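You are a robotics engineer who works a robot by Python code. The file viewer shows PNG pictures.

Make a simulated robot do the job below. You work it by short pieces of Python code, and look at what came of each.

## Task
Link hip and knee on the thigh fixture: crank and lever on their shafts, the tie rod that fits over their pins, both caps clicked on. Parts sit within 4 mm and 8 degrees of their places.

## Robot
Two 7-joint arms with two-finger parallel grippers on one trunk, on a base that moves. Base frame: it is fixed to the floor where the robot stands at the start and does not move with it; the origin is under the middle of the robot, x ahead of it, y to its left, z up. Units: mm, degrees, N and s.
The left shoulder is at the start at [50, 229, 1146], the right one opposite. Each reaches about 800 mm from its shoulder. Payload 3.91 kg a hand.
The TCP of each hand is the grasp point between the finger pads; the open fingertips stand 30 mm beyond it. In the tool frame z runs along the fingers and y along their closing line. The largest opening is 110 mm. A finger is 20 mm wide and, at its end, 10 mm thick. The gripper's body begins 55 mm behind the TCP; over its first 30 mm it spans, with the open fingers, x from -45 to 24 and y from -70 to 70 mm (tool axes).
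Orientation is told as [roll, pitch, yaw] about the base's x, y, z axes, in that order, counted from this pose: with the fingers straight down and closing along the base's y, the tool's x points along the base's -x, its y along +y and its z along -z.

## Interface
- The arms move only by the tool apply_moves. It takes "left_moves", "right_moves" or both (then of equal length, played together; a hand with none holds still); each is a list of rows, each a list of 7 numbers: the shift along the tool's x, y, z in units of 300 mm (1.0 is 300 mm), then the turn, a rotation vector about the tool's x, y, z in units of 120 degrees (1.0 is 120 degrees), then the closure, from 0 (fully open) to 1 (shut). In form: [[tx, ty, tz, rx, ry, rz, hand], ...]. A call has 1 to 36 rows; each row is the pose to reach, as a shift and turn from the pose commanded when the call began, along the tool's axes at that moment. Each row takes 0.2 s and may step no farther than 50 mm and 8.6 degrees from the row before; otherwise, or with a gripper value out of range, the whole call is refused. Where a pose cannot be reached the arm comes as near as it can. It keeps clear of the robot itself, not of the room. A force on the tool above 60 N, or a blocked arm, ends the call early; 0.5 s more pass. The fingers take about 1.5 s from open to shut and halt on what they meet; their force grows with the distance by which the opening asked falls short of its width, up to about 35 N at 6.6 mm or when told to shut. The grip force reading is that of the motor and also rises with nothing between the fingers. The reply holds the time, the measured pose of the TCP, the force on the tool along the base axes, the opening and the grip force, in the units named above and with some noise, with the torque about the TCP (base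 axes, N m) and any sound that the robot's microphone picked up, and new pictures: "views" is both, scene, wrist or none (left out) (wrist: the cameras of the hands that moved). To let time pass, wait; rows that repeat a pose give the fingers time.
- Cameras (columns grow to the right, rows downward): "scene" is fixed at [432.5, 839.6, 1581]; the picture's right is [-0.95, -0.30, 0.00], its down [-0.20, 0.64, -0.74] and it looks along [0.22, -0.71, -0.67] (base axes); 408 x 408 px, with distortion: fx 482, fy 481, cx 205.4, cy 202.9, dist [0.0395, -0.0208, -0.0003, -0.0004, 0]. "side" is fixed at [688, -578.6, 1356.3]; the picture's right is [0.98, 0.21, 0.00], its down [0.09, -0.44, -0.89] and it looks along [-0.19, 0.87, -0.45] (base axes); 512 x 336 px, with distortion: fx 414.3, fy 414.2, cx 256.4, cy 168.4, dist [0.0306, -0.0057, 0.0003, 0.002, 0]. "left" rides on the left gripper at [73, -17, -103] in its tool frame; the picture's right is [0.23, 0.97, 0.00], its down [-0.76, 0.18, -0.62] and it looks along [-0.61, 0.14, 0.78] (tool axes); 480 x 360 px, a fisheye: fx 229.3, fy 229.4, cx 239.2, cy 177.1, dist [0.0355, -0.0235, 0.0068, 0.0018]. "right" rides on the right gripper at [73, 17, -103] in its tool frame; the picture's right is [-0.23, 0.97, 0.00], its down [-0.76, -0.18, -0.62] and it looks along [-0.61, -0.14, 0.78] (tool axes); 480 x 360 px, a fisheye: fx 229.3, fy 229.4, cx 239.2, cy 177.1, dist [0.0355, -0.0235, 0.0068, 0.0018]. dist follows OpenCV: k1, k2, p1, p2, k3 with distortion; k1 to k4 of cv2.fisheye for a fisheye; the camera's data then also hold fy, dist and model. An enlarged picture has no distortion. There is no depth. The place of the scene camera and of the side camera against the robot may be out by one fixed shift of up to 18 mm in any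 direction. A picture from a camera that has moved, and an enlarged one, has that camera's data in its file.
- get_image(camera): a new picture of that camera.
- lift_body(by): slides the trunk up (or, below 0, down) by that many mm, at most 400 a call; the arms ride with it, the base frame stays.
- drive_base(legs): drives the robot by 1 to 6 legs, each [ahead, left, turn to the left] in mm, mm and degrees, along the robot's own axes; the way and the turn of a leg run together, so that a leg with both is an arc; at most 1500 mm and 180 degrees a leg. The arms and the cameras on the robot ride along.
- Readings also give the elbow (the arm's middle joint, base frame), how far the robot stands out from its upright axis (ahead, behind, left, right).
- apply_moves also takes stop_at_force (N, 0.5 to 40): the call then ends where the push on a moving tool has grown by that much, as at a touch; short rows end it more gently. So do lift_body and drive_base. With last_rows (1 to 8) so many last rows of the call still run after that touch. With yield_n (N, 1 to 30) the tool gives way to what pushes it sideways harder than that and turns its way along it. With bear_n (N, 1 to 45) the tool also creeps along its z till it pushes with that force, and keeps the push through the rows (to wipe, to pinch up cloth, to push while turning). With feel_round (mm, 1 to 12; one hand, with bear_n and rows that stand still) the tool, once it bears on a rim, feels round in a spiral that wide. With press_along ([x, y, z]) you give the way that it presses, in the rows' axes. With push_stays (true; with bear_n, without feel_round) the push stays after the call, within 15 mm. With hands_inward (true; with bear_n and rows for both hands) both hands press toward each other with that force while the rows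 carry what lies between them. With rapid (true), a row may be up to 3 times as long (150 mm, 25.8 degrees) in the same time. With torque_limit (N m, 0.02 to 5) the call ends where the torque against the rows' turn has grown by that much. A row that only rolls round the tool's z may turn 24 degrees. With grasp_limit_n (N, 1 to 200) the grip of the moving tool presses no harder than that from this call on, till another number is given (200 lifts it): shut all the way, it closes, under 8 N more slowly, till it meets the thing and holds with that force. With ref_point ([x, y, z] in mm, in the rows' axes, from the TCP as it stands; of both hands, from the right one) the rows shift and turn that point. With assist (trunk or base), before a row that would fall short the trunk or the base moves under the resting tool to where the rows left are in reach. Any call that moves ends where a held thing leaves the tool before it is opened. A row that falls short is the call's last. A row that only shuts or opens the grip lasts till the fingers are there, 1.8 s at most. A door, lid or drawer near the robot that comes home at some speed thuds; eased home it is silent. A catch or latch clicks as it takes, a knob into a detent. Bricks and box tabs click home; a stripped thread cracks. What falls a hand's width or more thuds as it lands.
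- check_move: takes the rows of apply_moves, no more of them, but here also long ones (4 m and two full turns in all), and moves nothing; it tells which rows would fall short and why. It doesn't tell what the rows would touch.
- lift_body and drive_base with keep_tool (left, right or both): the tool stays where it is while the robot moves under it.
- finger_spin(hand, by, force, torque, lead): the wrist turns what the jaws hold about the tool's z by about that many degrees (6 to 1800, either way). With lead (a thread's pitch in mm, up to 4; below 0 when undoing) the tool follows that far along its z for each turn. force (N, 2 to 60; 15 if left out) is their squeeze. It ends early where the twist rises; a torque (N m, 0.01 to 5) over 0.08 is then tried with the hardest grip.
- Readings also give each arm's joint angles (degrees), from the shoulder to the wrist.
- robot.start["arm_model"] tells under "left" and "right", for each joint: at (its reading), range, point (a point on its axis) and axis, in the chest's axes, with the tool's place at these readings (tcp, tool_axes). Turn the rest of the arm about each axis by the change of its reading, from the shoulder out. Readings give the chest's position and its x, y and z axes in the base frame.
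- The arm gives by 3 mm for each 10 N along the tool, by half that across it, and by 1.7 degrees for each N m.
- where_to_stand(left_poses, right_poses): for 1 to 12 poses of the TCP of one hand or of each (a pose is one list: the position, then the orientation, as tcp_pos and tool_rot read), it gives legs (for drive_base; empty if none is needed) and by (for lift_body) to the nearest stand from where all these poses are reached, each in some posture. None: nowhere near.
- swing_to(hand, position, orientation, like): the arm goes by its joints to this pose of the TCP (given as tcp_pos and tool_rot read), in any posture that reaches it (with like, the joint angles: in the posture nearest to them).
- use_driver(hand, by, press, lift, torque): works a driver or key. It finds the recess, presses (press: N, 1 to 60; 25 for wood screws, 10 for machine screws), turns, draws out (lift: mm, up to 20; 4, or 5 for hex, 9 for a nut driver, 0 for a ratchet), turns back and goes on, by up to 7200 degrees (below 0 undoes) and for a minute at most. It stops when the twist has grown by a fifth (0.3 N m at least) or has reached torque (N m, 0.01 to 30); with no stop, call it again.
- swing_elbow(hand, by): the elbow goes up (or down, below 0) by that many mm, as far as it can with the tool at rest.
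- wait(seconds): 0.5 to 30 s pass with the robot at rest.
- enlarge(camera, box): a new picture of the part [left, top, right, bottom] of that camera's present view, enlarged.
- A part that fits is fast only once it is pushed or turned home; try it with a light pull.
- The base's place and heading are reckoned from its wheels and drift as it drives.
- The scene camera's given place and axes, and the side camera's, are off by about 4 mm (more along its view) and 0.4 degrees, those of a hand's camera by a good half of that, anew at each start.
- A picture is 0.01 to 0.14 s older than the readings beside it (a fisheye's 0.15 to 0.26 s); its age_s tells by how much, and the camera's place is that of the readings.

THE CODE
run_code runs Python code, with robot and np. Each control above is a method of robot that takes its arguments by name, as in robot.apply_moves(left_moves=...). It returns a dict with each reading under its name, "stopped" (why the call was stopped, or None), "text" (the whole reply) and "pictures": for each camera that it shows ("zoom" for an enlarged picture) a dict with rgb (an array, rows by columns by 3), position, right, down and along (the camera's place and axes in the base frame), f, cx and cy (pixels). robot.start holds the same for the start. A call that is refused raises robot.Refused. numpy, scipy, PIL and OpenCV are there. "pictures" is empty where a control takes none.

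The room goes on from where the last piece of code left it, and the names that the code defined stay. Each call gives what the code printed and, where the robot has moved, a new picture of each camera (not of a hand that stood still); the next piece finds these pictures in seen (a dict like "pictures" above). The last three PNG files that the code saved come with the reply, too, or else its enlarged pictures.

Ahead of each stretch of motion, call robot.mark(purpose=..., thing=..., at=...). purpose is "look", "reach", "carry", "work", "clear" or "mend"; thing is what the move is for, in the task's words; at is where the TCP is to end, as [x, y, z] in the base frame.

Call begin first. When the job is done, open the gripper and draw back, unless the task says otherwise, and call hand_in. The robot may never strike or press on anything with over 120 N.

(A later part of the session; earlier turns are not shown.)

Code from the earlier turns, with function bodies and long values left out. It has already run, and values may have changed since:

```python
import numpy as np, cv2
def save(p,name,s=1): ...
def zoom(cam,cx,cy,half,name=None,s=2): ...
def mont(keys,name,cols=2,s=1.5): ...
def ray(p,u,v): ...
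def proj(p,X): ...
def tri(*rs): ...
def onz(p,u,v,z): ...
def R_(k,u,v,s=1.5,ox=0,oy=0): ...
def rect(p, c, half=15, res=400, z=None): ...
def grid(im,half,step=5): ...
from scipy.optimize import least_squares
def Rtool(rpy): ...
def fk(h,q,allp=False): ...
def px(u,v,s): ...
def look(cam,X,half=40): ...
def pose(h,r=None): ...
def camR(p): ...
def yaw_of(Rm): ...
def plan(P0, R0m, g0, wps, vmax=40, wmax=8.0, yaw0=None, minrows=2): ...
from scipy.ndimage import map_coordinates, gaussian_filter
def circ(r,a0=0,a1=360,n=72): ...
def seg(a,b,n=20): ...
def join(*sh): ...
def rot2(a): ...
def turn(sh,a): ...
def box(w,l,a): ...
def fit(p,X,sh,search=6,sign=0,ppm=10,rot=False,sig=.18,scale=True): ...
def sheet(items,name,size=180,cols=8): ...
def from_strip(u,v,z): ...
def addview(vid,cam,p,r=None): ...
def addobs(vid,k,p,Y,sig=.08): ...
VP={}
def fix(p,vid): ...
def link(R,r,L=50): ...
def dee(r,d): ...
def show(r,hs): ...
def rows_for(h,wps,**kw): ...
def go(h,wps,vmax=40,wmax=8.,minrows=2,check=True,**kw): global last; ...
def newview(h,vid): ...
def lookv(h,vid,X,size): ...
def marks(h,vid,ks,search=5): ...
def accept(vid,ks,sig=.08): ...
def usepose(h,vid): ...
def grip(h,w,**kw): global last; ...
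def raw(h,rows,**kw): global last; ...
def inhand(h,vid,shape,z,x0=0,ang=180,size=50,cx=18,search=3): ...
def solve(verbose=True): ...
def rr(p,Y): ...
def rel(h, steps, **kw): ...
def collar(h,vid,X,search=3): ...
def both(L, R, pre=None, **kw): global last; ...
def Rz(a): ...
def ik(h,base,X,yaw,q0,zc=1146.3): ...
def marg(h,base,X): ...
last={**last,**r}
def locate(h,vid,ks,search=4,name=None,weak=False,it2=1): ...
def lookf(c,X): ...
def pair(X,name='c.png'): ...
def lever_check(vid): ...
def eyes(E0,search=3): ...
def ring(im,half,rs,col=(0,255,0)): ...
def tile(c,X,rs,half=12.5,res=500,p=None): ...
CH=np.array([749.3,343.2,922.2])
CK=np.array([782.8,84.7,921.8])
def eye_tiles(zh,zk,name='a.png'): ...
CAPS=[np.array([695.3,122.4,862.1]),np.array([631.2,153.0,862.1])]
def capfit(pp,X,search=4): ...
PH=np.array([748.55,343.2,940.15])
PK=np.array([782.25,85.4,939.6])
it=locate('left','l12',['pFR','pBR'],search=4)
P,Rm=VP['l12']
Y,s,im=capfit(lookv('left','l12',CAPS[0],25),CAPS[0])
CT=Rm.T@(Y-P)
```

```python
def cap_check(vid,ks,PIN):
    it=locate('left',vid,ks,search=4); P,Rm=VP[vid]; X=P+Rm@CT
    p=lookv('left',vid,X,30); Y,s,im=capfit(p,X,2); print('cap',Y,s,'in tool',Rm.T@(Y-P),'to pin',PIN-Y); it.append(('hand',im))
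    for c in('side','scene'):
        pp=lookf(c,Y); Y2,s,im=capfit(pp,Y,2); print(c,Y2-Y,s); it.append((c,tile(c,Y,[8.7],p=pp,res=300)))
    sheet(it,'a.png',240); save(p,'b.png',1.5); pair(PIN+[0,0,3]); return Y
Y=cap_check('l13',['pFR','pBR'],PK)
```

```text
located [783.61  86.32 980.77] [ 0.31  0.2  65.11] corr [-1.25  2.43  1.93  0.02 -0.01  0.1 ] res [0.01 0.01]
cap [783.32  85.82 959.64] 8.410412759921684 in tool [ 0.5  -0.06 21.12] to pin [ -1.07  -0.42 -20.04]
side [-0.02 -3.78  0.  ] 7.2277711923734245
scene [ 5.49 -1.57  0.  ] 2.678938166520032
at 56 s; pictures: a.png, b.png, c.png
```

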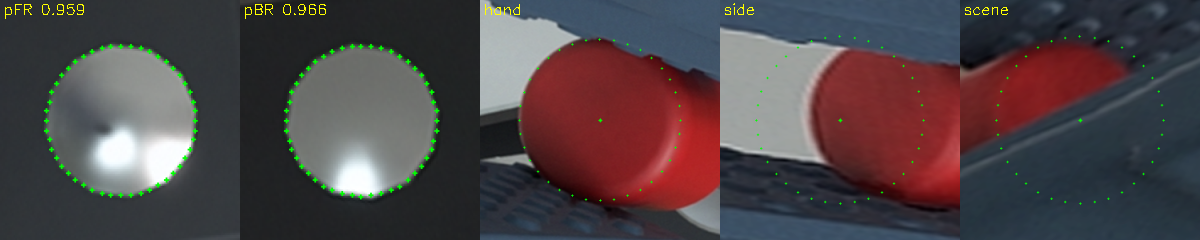

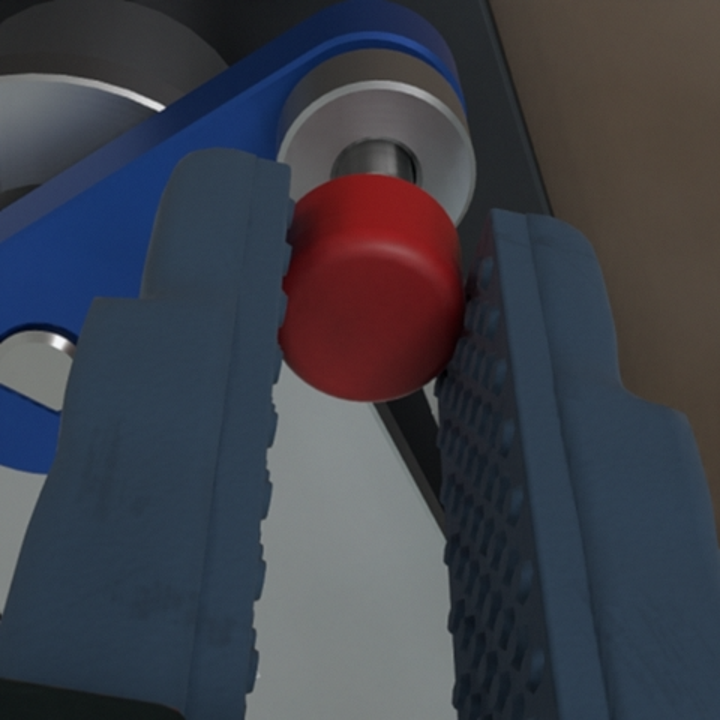

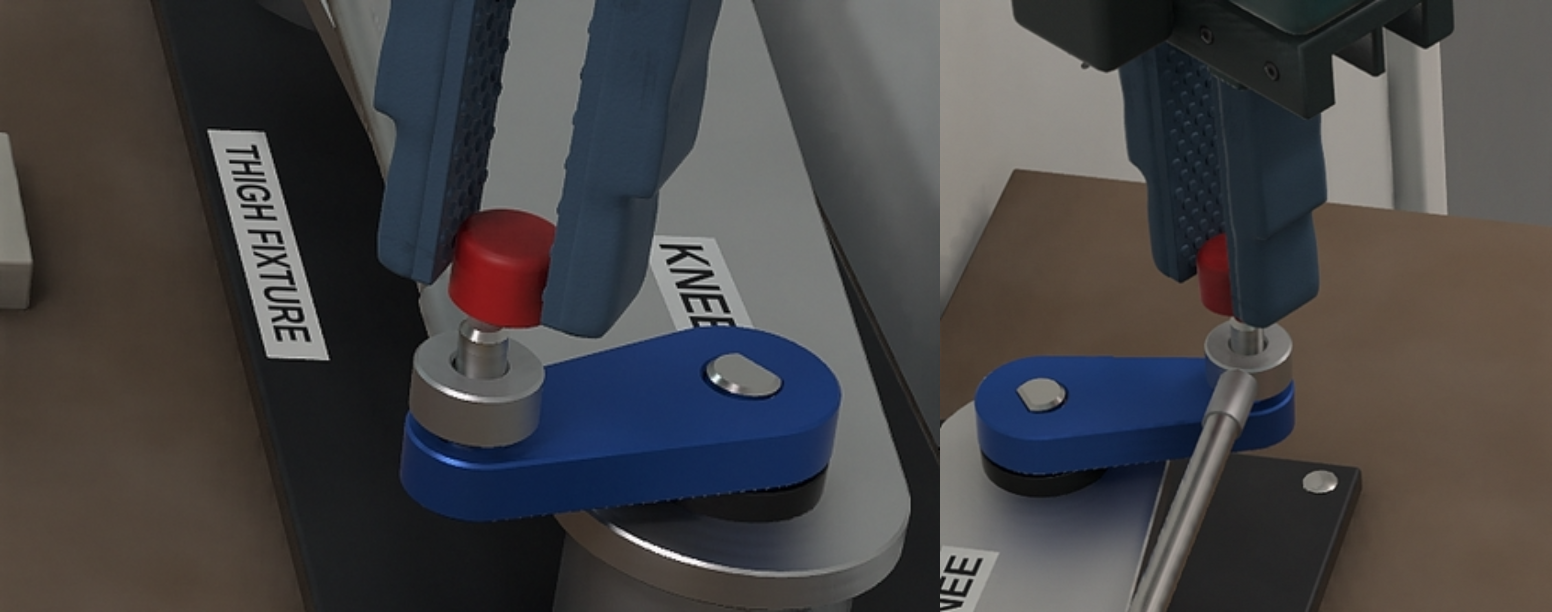

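```python
def cap_edges(pp,X):
    a=gaussian_filter(pp['rgb'].astype(float),(.5,.5,0)); red=a[...,0]-(a[...,1]+a[...,2])/2
    u,v=proj(pp,X)[0]; m=((a[...,0]>1.9*a[...,1])&(red>18)).astype(np.uint8)
    n_,lab,st,ce=cv2.connectedComponentsWithStats(m); cand=[i for i in range(1,n_) if st[i,4]>80]
    i=min(cand,key=lambda i:np.hypot(*(ce[i]-[u,v]))); m=(lab==i).astype(np.uint8)
    ct=max(cv2.findContours(m,cv2.RETR_EXTERNAL,cv2.CHAIN_APPROX_NONE)[0],key=len)[:,0].astype(float)
    sm=gaussian_filter(m.astype(float),2.); gy,gx=np.gradient(sm); out=[]
    for q in ct[::max(1,len(ct)//120)]:
        nn=-np.array([gx[int(q[1]),int(q[0])],gy[int(q[1]),int(q[0])]]); nn/=np.linalg.norm(nn)+1e-9
        t=np.arange(-3.5,4.01,.25); L=q+t[:,None]*nn; pr=map_coordinates(red,[L[:,1],L[:,0]],order=1)
        o=[map_coordinates(a[...,c],[[L[-1,1]],[L[-1,0]]],order=1)[0] for c in range(3)]
        if o[2]>1.12*o[0] or o[2]>1.15*o[1] or sum(o)<75: continue
        k=np.argmax(pr<(pr[0]+pr[-1])/2); out.append(L[k]-.125*nn)
    return np.array(out).reshape(-1,2)
def cap_res(rays,C,R,H,rf):
    O=np.array([r_[0] for r_ in rays])-C; D=np.array([r_[1] for r_ in rays]); t0=-(O*D).sum(1)
    Q=O[:,None]+D[:,None]*(t0[:,None]+np.linspace(-16,16,257))[...,None]
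    rho=np.hypot(Q[...,0],Q[...,1]); z=Q[...,2]; rr_=np.where(z>0,rf,.3)
    d0=rho-(R-rr_); d1=np.abs(z)-(H/2-rr_)
    return (np.hypot(np.maximum(d0,0),np.maximum(d1,0))+np.minimum(np.maximum(d0,d1),0)-rr_).min(1)
def cap3d(X,dims=None,name='a.png',extra=[]):
    X=np.array(X,float); rays=[]; it=[]
    for c,pp in[(c,lookf(c,X)) for c in('side','scene')]+extra:
        try: ed=cap_edges(pp,X)
        except ValueError: continue
        rays+=[ray(pp,*q) for q in ed]; u,v=proj(pp,X)[0].astype(int); k=int(pp['f']*16/np.linalg.norm(X-pp['position']))
        im=cv2.resize(pp['rgb'][v-k:v+k,u-k:u+k],(400,400),interpolation=cv2.INTER_CUBIC)
        for q in ed: cv2.circle(im,tuple(int(w_) for w_ in (q+.5-[u-k,v-k])*200/k),1,(0,255,0),-1)
        it.append((c,im))
    if dims is None: s=least_squares(lambda x:cap_res(rays,x[:3],*x[3:]),np.r_[X,9,13,1.5],loss='soft_l1',f_scale=.15)
    else: s=least_squares(lambda x:np.r_[cap_res(rays,x,*dims),(x-X)*.03],X,loss='cauchy',f_scale=.2)
    sheet(it,name,400); print('cap3d',s.x,'rms',np.median(abs(s.fun)),len(rays)); return s.x
x=cap3d(CAPS[1]-[0,0,5.5],name='b.png'); CD=x[3:]
x=cap3d(Y-[0,0,7.5],CD); print('to pin',PK-x,'bottom',x[2]-CD[1]/2)
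```

```text
cap3d [631.18 152.91 856.53   8.86  12.8    1.96] rms 0.05917200486963159 337
cap3d [784.46  84.49 951.5 ] rms 0.0678843323848588 146
to pin [ -2.21   0.91 -11.9 ] bottom 945.1024591671089
at 56 s; pictures: b.png, a.png
```

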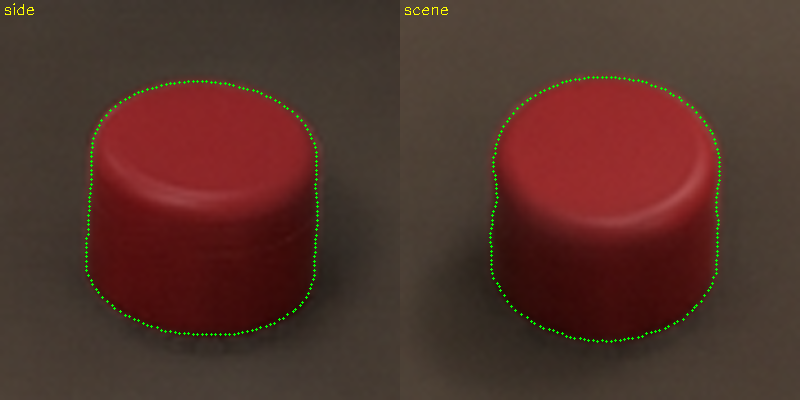

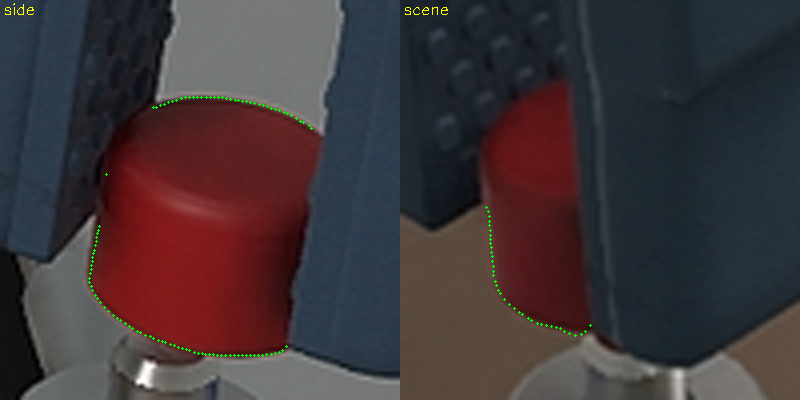

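```python
r=rel('left',[(-.9,.35,-2,0,0),(-1.3,.5,-3.5,0,0)])
x=cap3d(np.r_[PK[:2],948],CD); print('to pin',PK-x,'bottom',x[2]-CD[1]/2)
```

```text
t 56.5 stopped: None
left [782.0, 83.6, 976.7] [0.2, 0.1, 65.2] F [-0.8, 0.5, 0.1] T [-0.03, -0.01, -0.01] w 17.1 35.0 q [-42.9, 135.0, 29.4, 106.4, 117.3, -62.1, 120.5] elb [615.1, 294.3, 1299.5]
["left joints allow a turn about the tool's z of: [300.0, -60.0]", 'chest position: [270.2, -54.8, 1147.0]']
cap3d [782.94  85.2  949.35] rms 0.06741583991475641 141
to pin [-0.69  0.2  -9.75] bottom 942.9450329701439
at 57 s; pictures: scene, side, a.png
```

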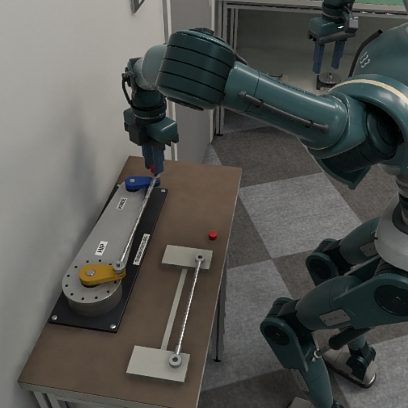

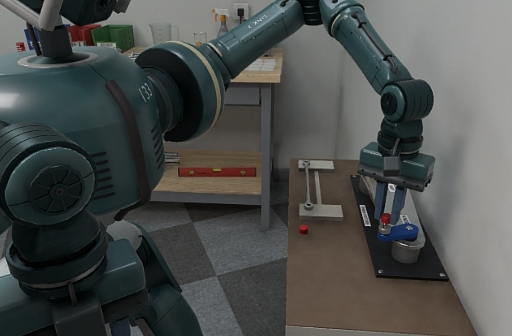

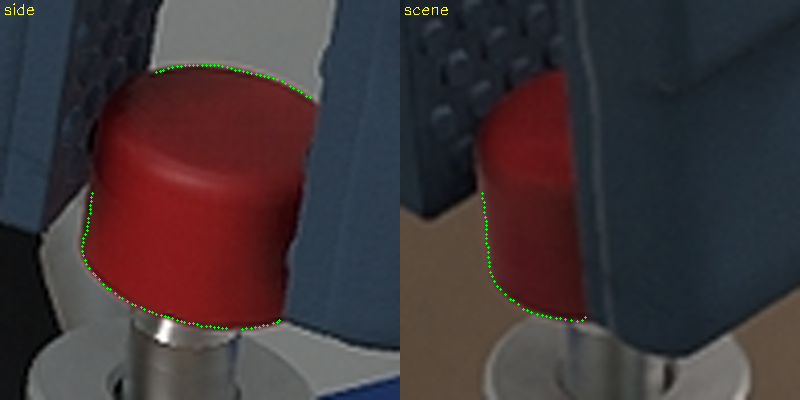

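```python
robot.mark(purpose='work',thing='cap',at=[781.5,83.8,965.5])
r=rel('left',[(-.6,.2,-d,0,0) for d in (1.5,3.5,5.5,7.5,9.5,11.5,13.5,15.5,17.5,19.5,21.5,23.5)],stop_at_force=20)
x=cap3d(np.r_[PK[:2],939],CD); print('to pin',PK-x,'bottom',x[2]-CD[1]/2); pair(PK)
```

```text
t 59.5 stopped: stopped in row 12 (left hand): the force on the tool changed by as much as was asked; the commanded pose now lies on the row's line, as far along as the tool got
left [780.8, 84.1, 966.7] [-0.1, 0.0, 65.0] F [0.0, 1.1, 2.7] T [0.06, -0.15, 0.05] w 17.1 34.9 q [-43.9, 135.1, 28.8, 106.9, 116.0, -60.1, 121.3] elb [618.0, 294.2, 1297.2]
["left joints allow a turn about the tool's z of: [300.0, -60.0]", 'chest position: [270.0, -54.9, 1146.8]', 'heard: snap', "stopped in row 12 (left hand): the force on the tool changed by as much as was asked; the commanded pose now lies on the row's line, as far along as the tool got"]
cap3d [782.12  85.86 937.55] rms 0.17303472275165285 139
to pin [ 0.13 -0.46  2.05] bottom 931.1473802730349
at 59 s; pictures: scene, left, side, a.png, c.png
```

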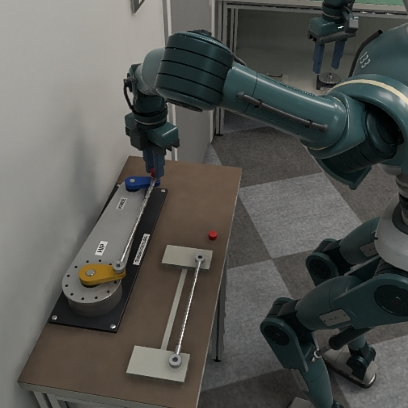

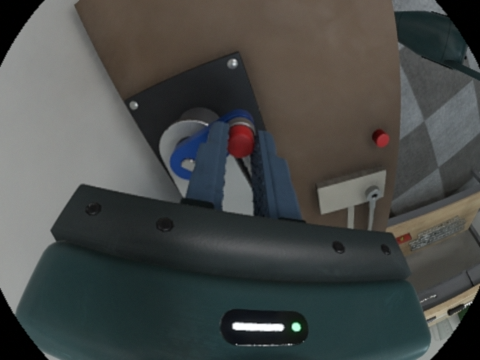

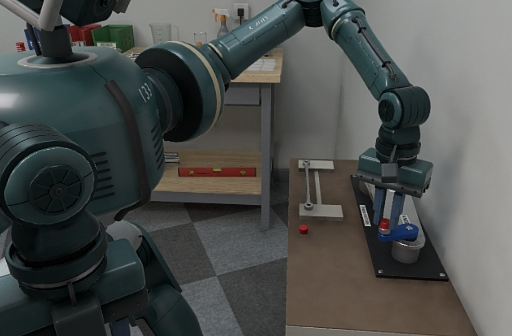

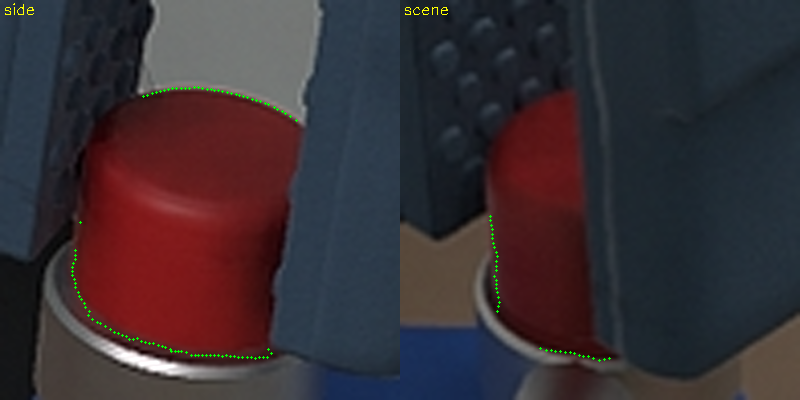

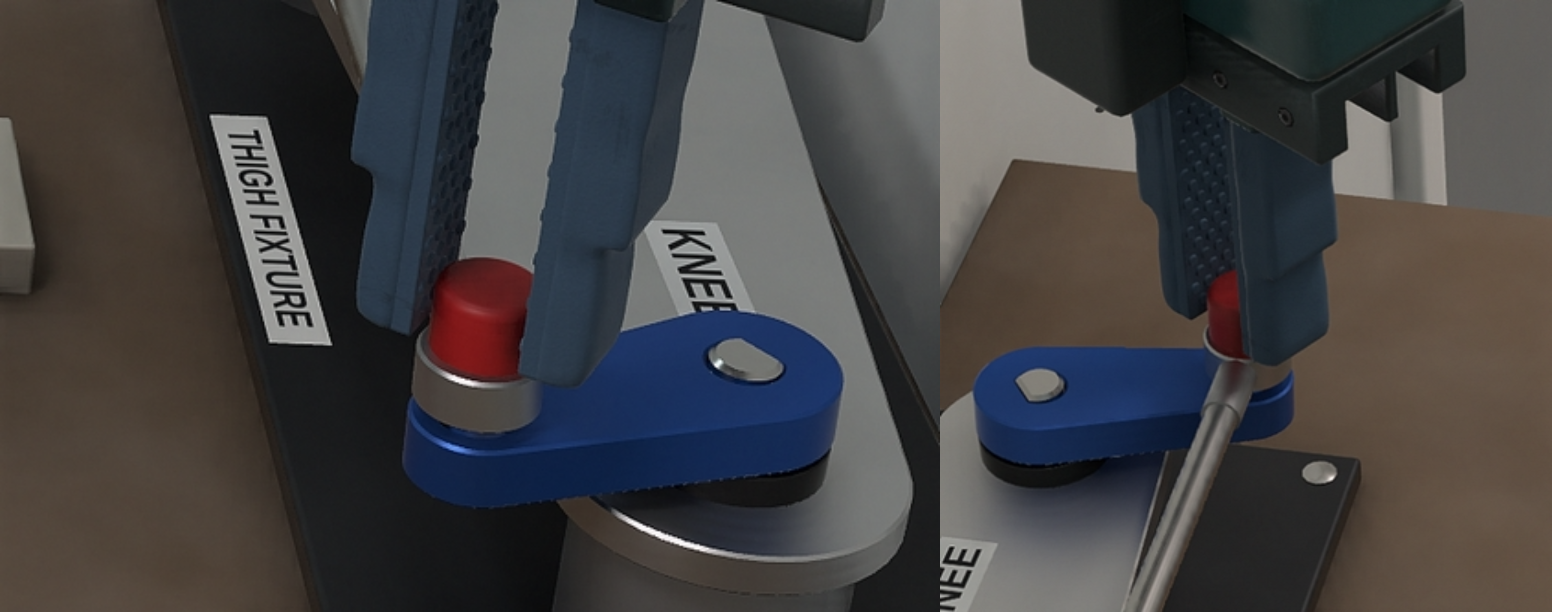

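```python
r=rel('left',[(0,0,d,0,0) for d in (1.5,3,4)],stop_at_force=7)
x=cap3d(np.r_[PK[:2],939],CD); print('to pin',PK-x,'bottom',x[2]-CD[1]/2); pair(PK)
```

```text
t 60.5 stopped: None
left [780.8, 84.8, 966.5] [-0.1, 0.1, 65.0] F [5.2, 1.0, -2.6] T [-0.04, -0.21, -0.01] w 17.1 35.0 q [-43.4, 134.8, 28.6, 107.3, 115.9, -60.2, 121.3] elb [617.2, 298.0, 1298.9]
["left joints allow a turn about the tool's z of: [300.0, -60.0]", 'chest position: [271.8, -55.4, 1146.3]']
cap3d [781.9   87.15 938.78] rms 0.20299006287242366 141
to pin [ 0.35 -1.75  0.82] bottom 932.3743367014775
at 61 s; pictures: scene, side, a.png, c.png
```

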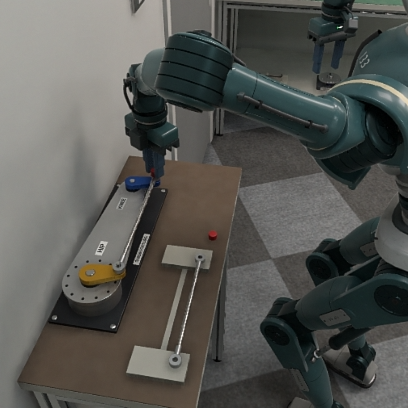

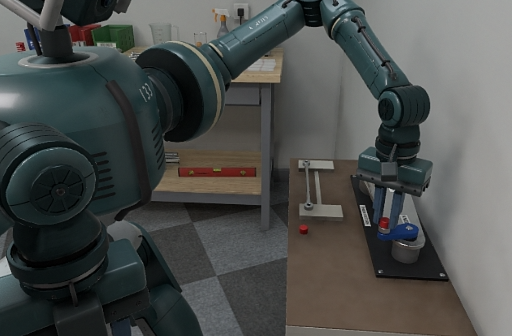

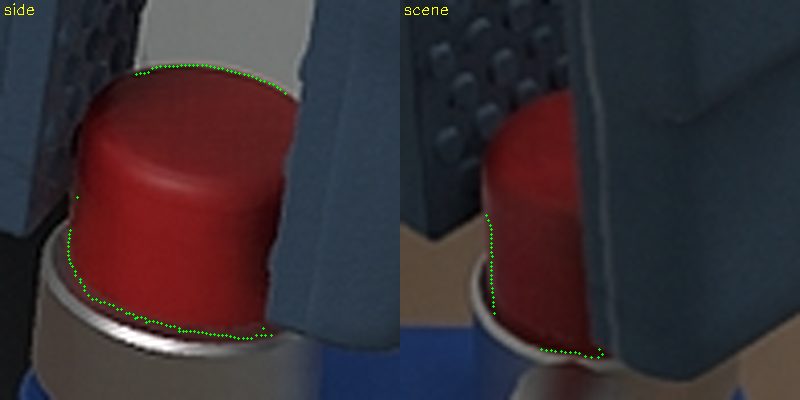

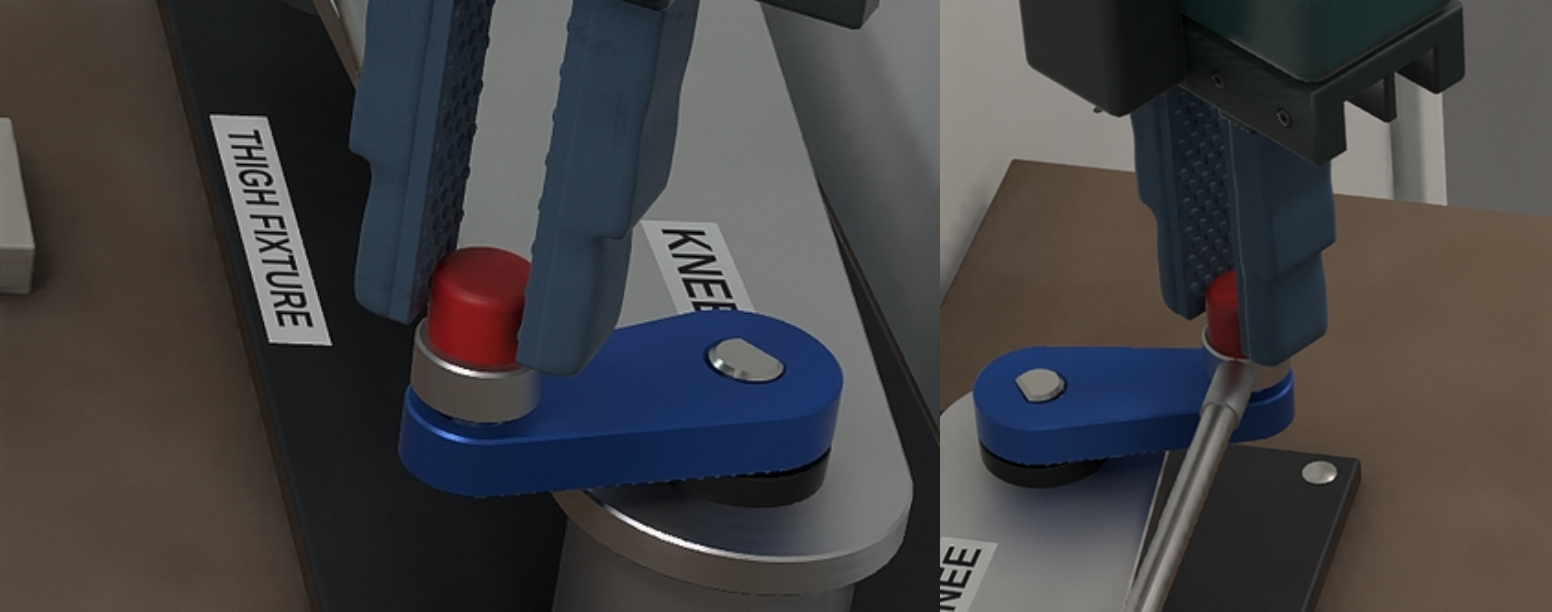

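```python
robot.mark(purpose='clear',thing='cap',at=[781,85,985])
r=rel('left',[(1.2,0,-2.5,0,0),(1.2,0,-2.5,0,32)])
it=locate('left','l14',['pFR','pBR'],search=4); usepose('left','l14')
robot.mark(purpose='reach',thing='cap',at=[631.2,152.9,883])
wps=[(780,87,987,65,34),(725,110,978,62,36),(645,146,925,58,36),(631.6,152.9,905,58,36)]
print(robot.check_move(left_moves=rows_for('left',wps+[(631.4,152.9,882,58,30)],vmax=24))['text'])
r=go('left',wps,vmax=24)
```

```text
t 61.2 stopped: None
left [780.4, 83.6, 965.9] [-0.1, 0.0, 65.0] F [0.4, -0.4, -0.1] T [-0.01, -0.02, -0.01] w 32.1 0.1 q [-43.8, 135.0, 28.6, 107.1, 115.9, -60.0, 121.3] elb [618.5, 296.2, 1295.9]
["left joints allow a turn about the tool's z of: [300.0, -60.0]", 'chest position: [271.5, -55.4, 1145.5]']
located [782.08  86.69 964.95] [-0.13  0.05 65.14] corr [-0.61  2.06 -1.04  0.03  0.01  0.18] res [0.01 0.01]
every row is in reach
t 63.9 stopped: None
left [630.2, 150.3, 907.4] [0.2, 0.4, 58.1] F [-0.7, 0.0, 0.1] T [-0.01, -0.01, -0.01] w 35.1 0.0 q [-24.1, 114.1, 2.8, 140.0, 87.6, -58.5, 132.8] elb [547.0, 393.1, 1253.8]
["left joints allow a turn about the tool's z of: [300.0, -40.0]", 'chest position: [271.5, -55.4, 1145.8]']
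at 64 s; pictures: scene, left, side, 741_zoom.png, 743_zoom.png
```

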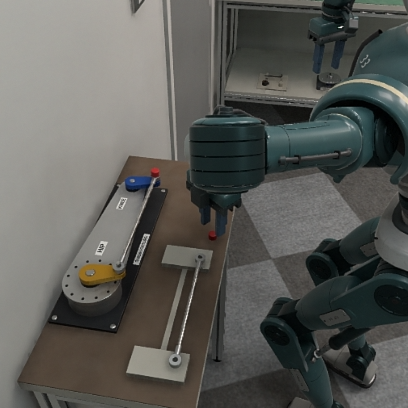

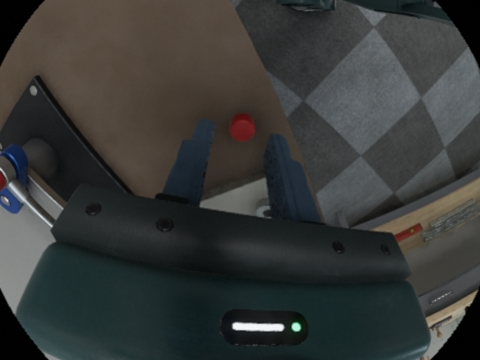

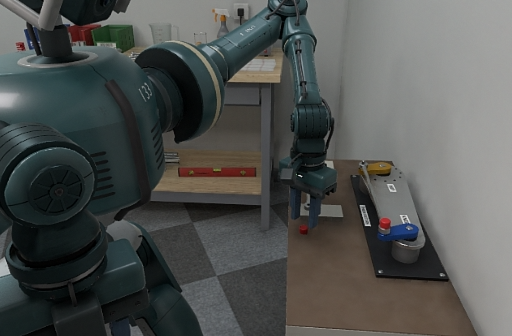

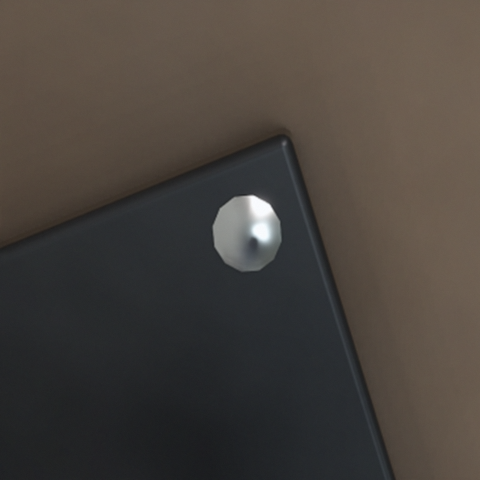

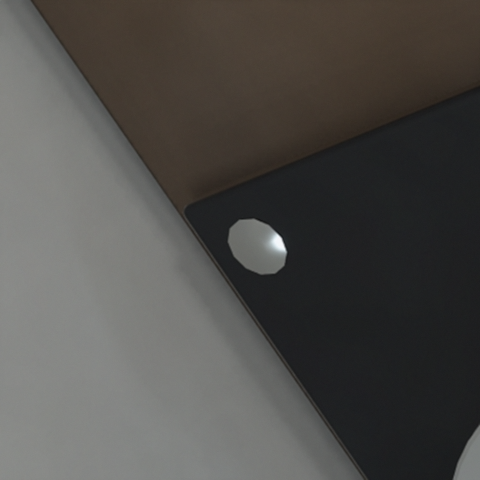

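```python
it=locate('left','l15',['pFR'],search=5)
P,Rm=VP['l15']; X=CAPS[1]
Y,s,im=capfit(lookv('left','l15',X,25),X); print(Y,s,Rm.T@(Y-P))
save(np.hstack([tile(c,PH,[3,4],half=8,res=400) for c in('scene','side')]),'b.png'); pair(PK)
```

```text
located [632.32 152.37 907.06] [ 0.19  0.39 58.02] corr [ 0.27  1.3   0.09  0.01 -0.    0.03] res [0.]
[630.75 153.19 862.1 ] 8.99902382512946 [-0.18  1.62 44.97]
at 64 s; pictures: b.png, c.png
```

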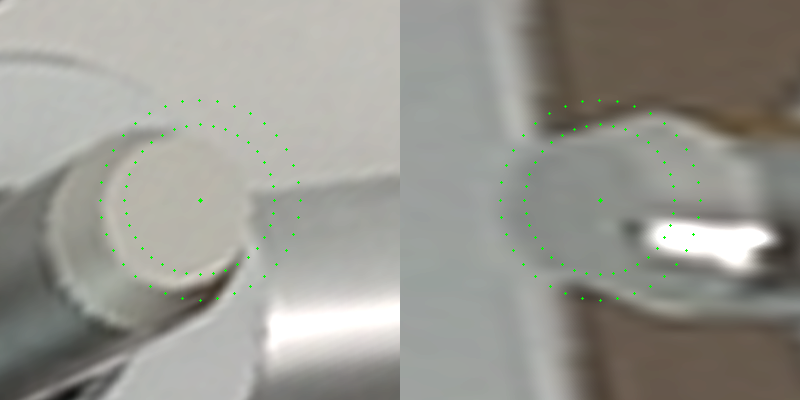

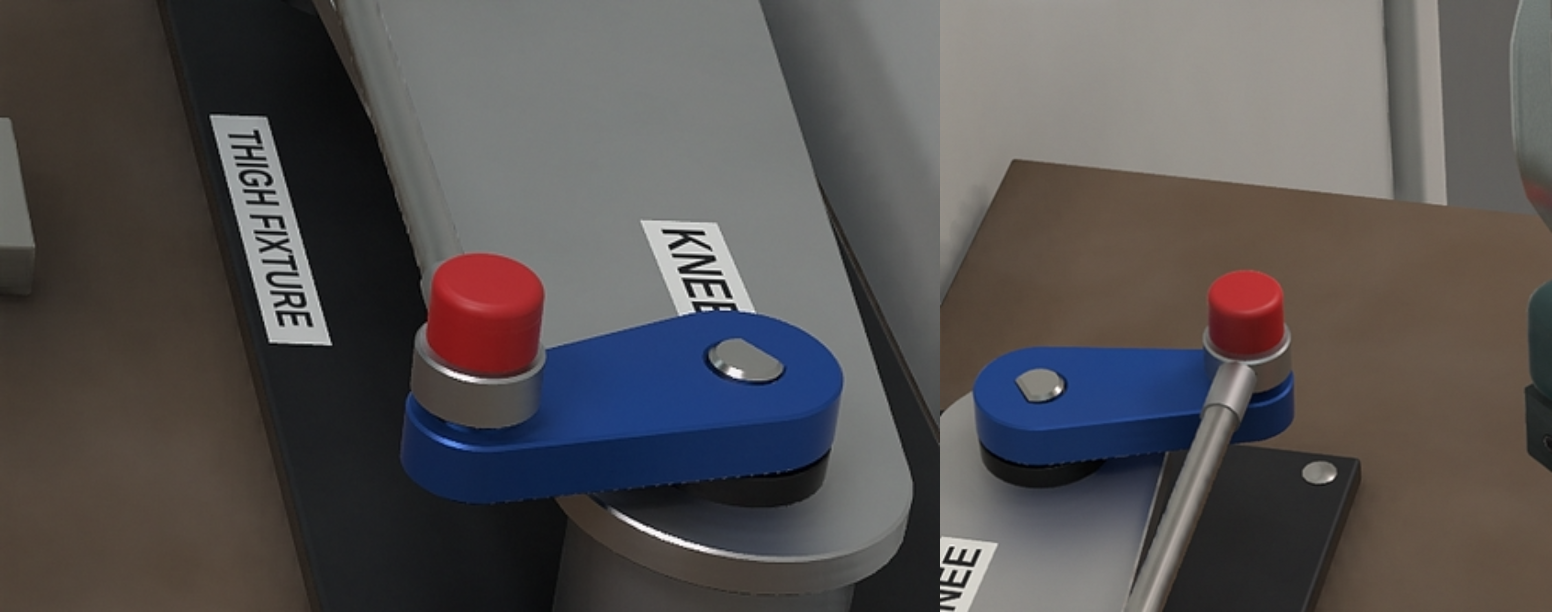

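```python
PH=np.array([748.25,344.15,940.2])
r=raw('left',[[-.1,.4,5,0,0,0,34],[-.2,.9,13,0,0,0,32],[-.3,1.2,20,0,0,0,30],[-.3,1.2,23,0,0,0,28],[-.3,1.2,23,0,0,0,0]])
it=locate('left','l16',['pFR'],search=5)
P,Rm=VP['l16']
Y,s,im=capfit(lookv('left','l16',CAPS[1],25),CAPS[1]); CT=Rm.T@(Y-P); print(Y,s,CT)
C0=cap3d(Y-[0,0,5.5],CD); pair(Y)
```

```text
t 65.6 stopped: None
left [629.3, 151.6, 883.2] [0.3, 0.4, 58.2] F [0.2, 1.4, -0.5] T [-0.01, -0.02, 0.0] w 16.9 35.2 q [-31.3, 114.1, 4.3, 139.0, 82.3, -55.7, 135.4] elb [558.1, 385.8, 1243.8]
["left joints allow a turn about the tool's z of: [310.0, -40.0]", 'chest position: [271.5, -55.4, 1145.8]']
located [630.89 153.61 883.02] [ 0.33  0.36 58.15] corr [-0.17  1.24 -0.52  0.01  0.01  0.02] res [0.]
[630.75 153.51 862.1 ] 8.646129929527126 [ 0.03 -0.06 20.92]
cap3d [630.82 153.29 856.56] rms 0.03261484911258272 42
at 66 s; pictures: scene, left, side, a.png, c.png
```

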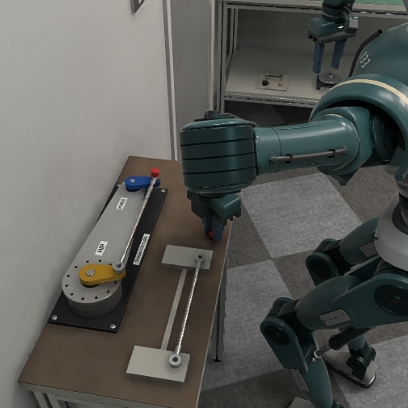

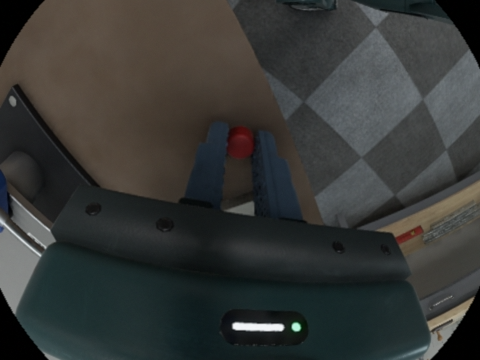

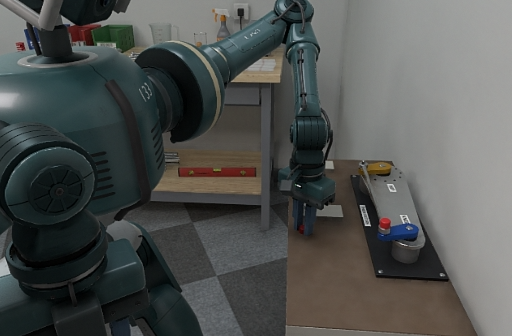

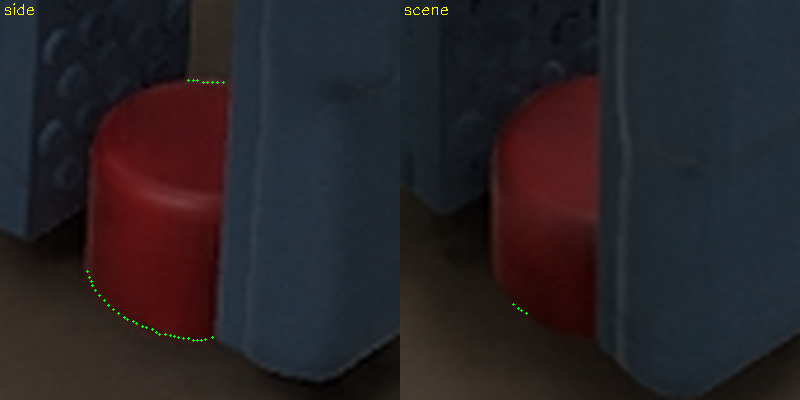

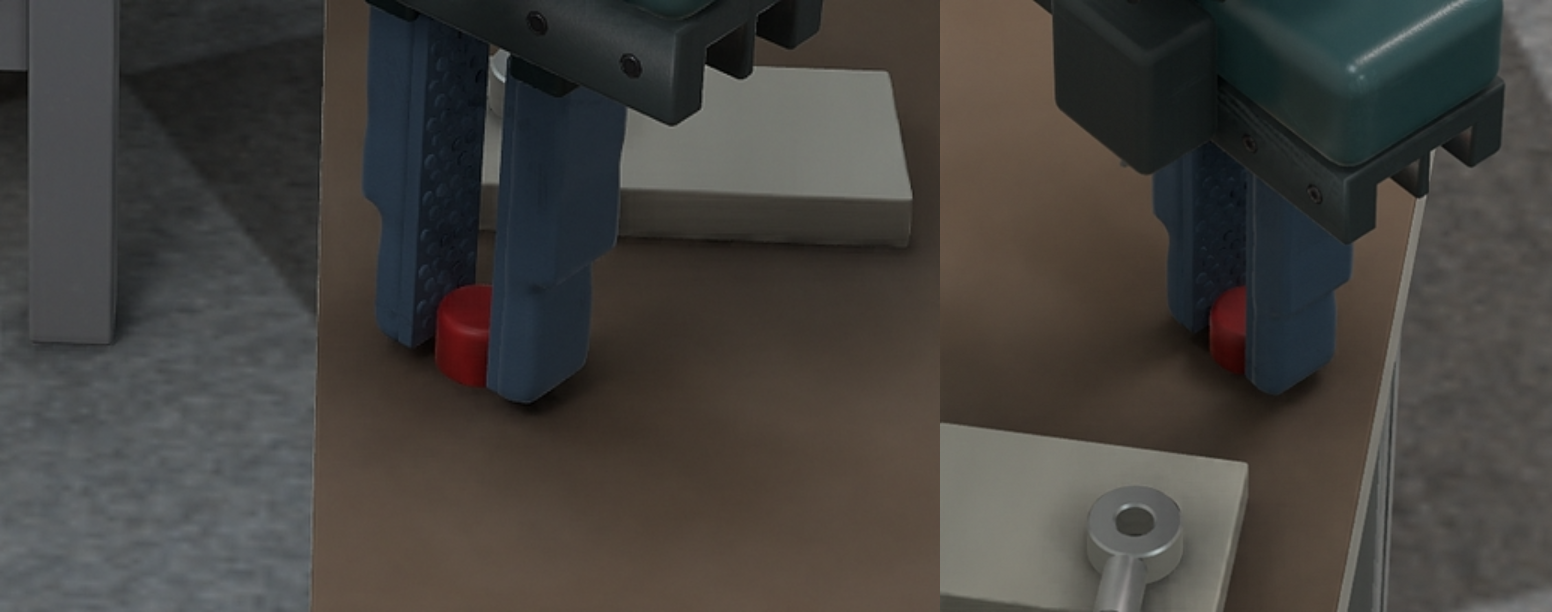

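```python
last['left_tcp_pos']=[630.85,153.4,883.1]; last['left_tool_rot']=[0.15,0.2,58.1]
robot.mark(purpose='carry',thing='cap',at=[748.3,344.2,965])
r=go('left',[(636,160,915,60,0),(700,270,982,86,0),(743,336,989,100,0),(748.25,344.15,983,100,0),(748.25,344.15,978.5,100,0)],vmax=26)
x=cap3d(np.r_[PH[:2],952],CD); print('to pin',PH-x,'bottom',x[2]-CD[1]/2); pair(PH)
```

```text
t 68.6 stopped: None
left [748.2, 342.6, 977.5] [-0.2, -0.1, 99.9] F [-0.2, -0.1, -0.5] T [-0.02, -0.01, 0.01] w 16.9 34.6 q [9.0, 116.0, -28.6, 103.7, 112.2, -67.4, 118.9] elb [476.7, 416.7, 1274.5]
["left joints allow a turn about the tool's z of: [290.0, -80.0]", 'chest position: [271.6, -55.4, 1145.8]']
cap3d [749.1  344.45 949.91] rms 0.10370073119023049 174
to pin [-0.85 -0.3  -9.71] bottom 943.5099451483337
at 69 s; pictures: scene, left, side, a.png, c.png
```

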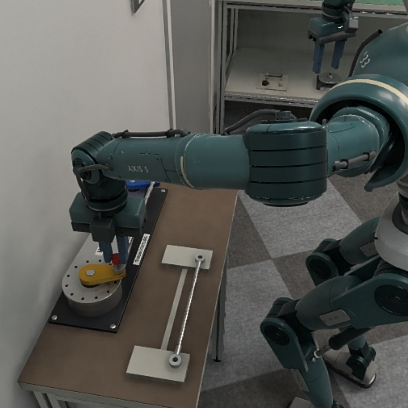

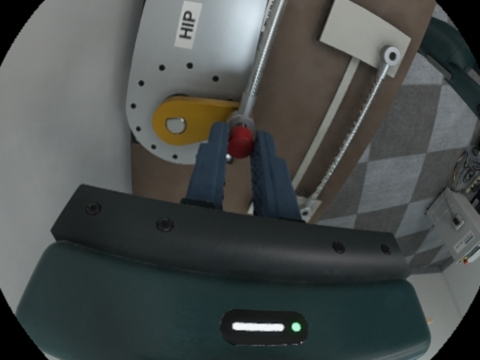

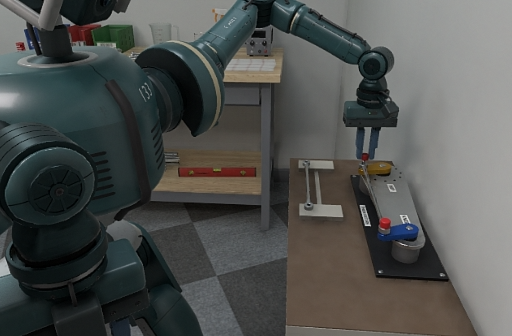

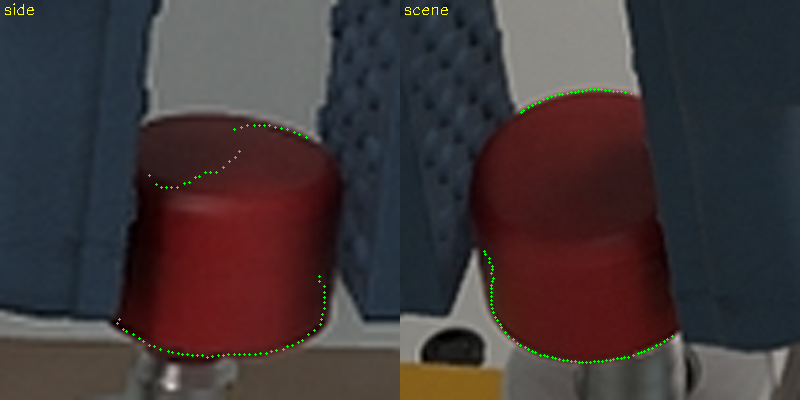

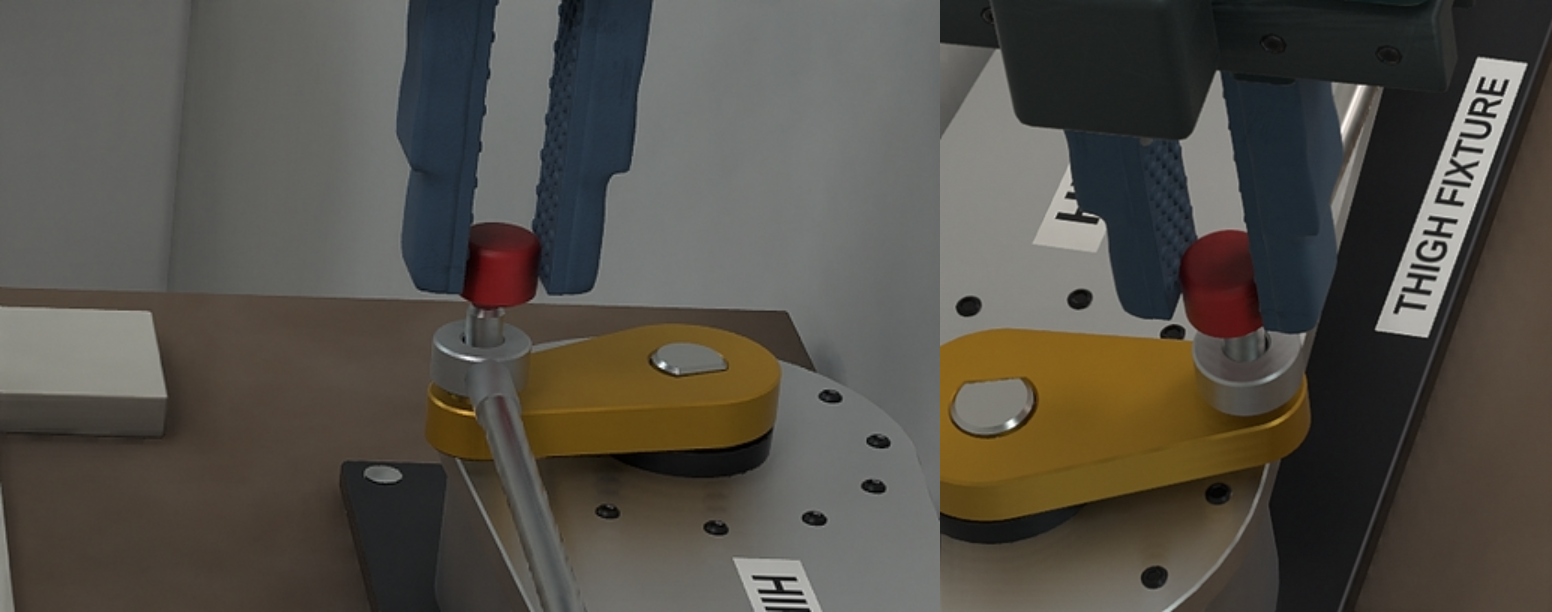

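```python
robot.mark(purpose='work',thing='cap',at=[747.5,342.4,965.5])
r=rel('left',[(-.6,-.2,-d,0,0) for d in (1.5,3.5,5.5,7.5,9.5,11.5,13.5,15.5,17.5,19.5,21.5,23.5,25)],stop_at_force=20)
x=cap3d(np.r_[PH[:2],939],CD); print('to pin',PH-x,'bottom',x[2]-CD[1]/2); pair(PH)
```

```text
t 72.0 stopped: stopped in row 13 (left hand): the force on the tool changed by as much as was asked; the commanded pose now lies on the row's line, as far along as the tool got
left [748.1, 340.6, 966.3] [-0.5, -0.4, 99.9] F [-0.4, 0.0, 2.0] T [-0.02, -0.05, 0.03] w 16.9 34.9 q [8.4, 115.2, -29.2, 104.5, 110.5, -65.8, 120.2] elb [480.1, 415.5, 1269.1]
["left joints allow a turn about the tool's z of: [290.0, -80.0]", 'chest position: [271.2, -55.6, 1145.6]', 'heard: snap', "stopped in row 13 (left hand): the force on the tool changed by as much as was asked; the commanded pose now lies on the row's line, as far along as the tool got"]
cap3d [747.9  344.29 937.98] rms 0.24664505758498317 194
to pin [ 0.35 -0.14  2.22] bottom 931.5755365475499
at 72 s; pictures: scene, left, side, a.png, c.png
```

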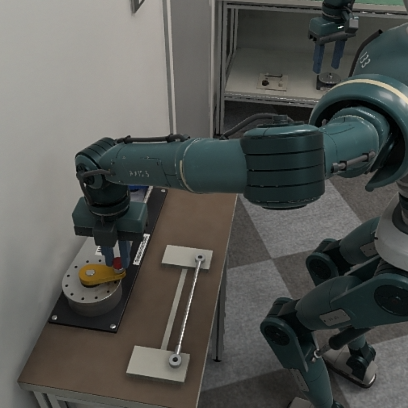

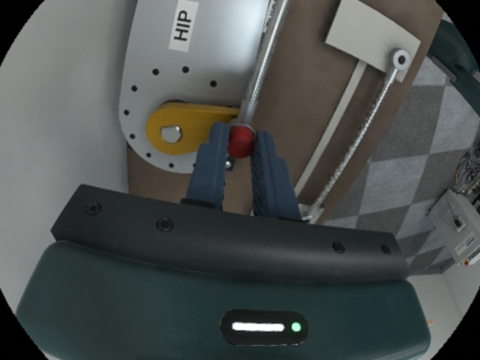

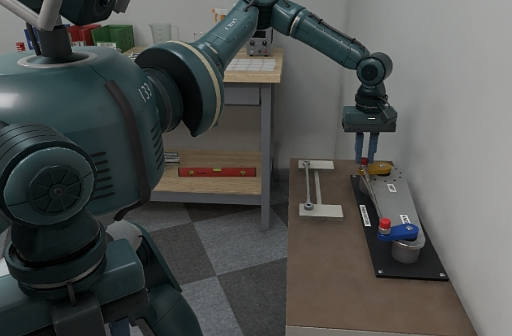

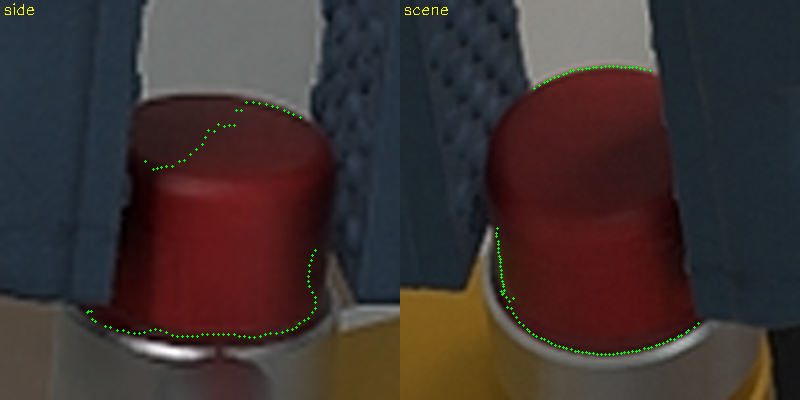

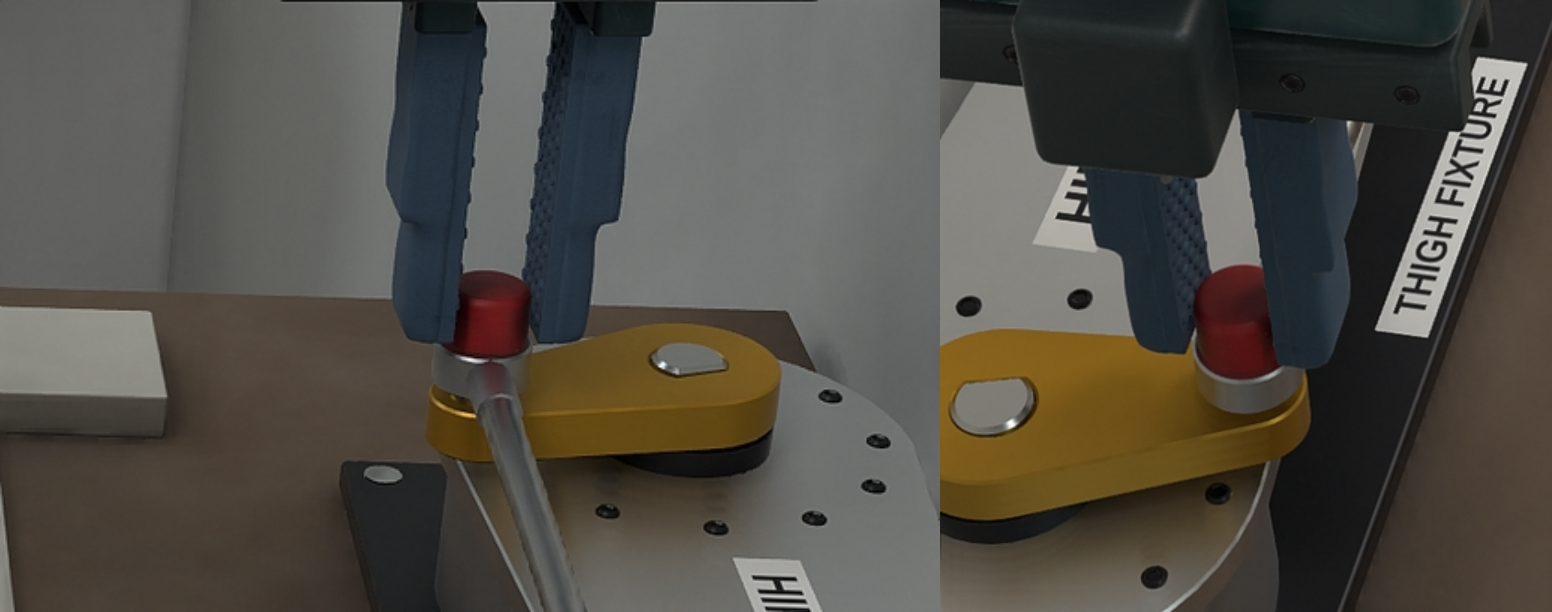

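```python
r=rel('left',[(0,0,d,0,0) for d in (1.5,3,4)],stop_at_force=7)
x=cap3d(np.r_[PH[:2],939],CD); print('bottom',x[2]-CD[1]/2); pair(PH)
```

```text
t 72.9 stopped: None
left [748.1, 341.3, 966.0] [-0.3, -0.3, 99.9] F [4.5, 1.5, -2.1] T [0.03, -0.12, -0.02] w 16.9 35.2 q [8.6, 115.3, -29.2, 104.4, 110.8, -66.2, 119.9] elb [479.7, 417.9, 1270.8]
["left joints allow a turn about the tool's z of: [290.0, -80.0]", 'chest position: [272.1, -54.6, 1146.6]']
cap3d [748.2  344.41 939.1 ] rms 0.21860983668675038 189
bottom 932.6996803020443
at 73 s; pictures: scene, side, a.png, c.png
```

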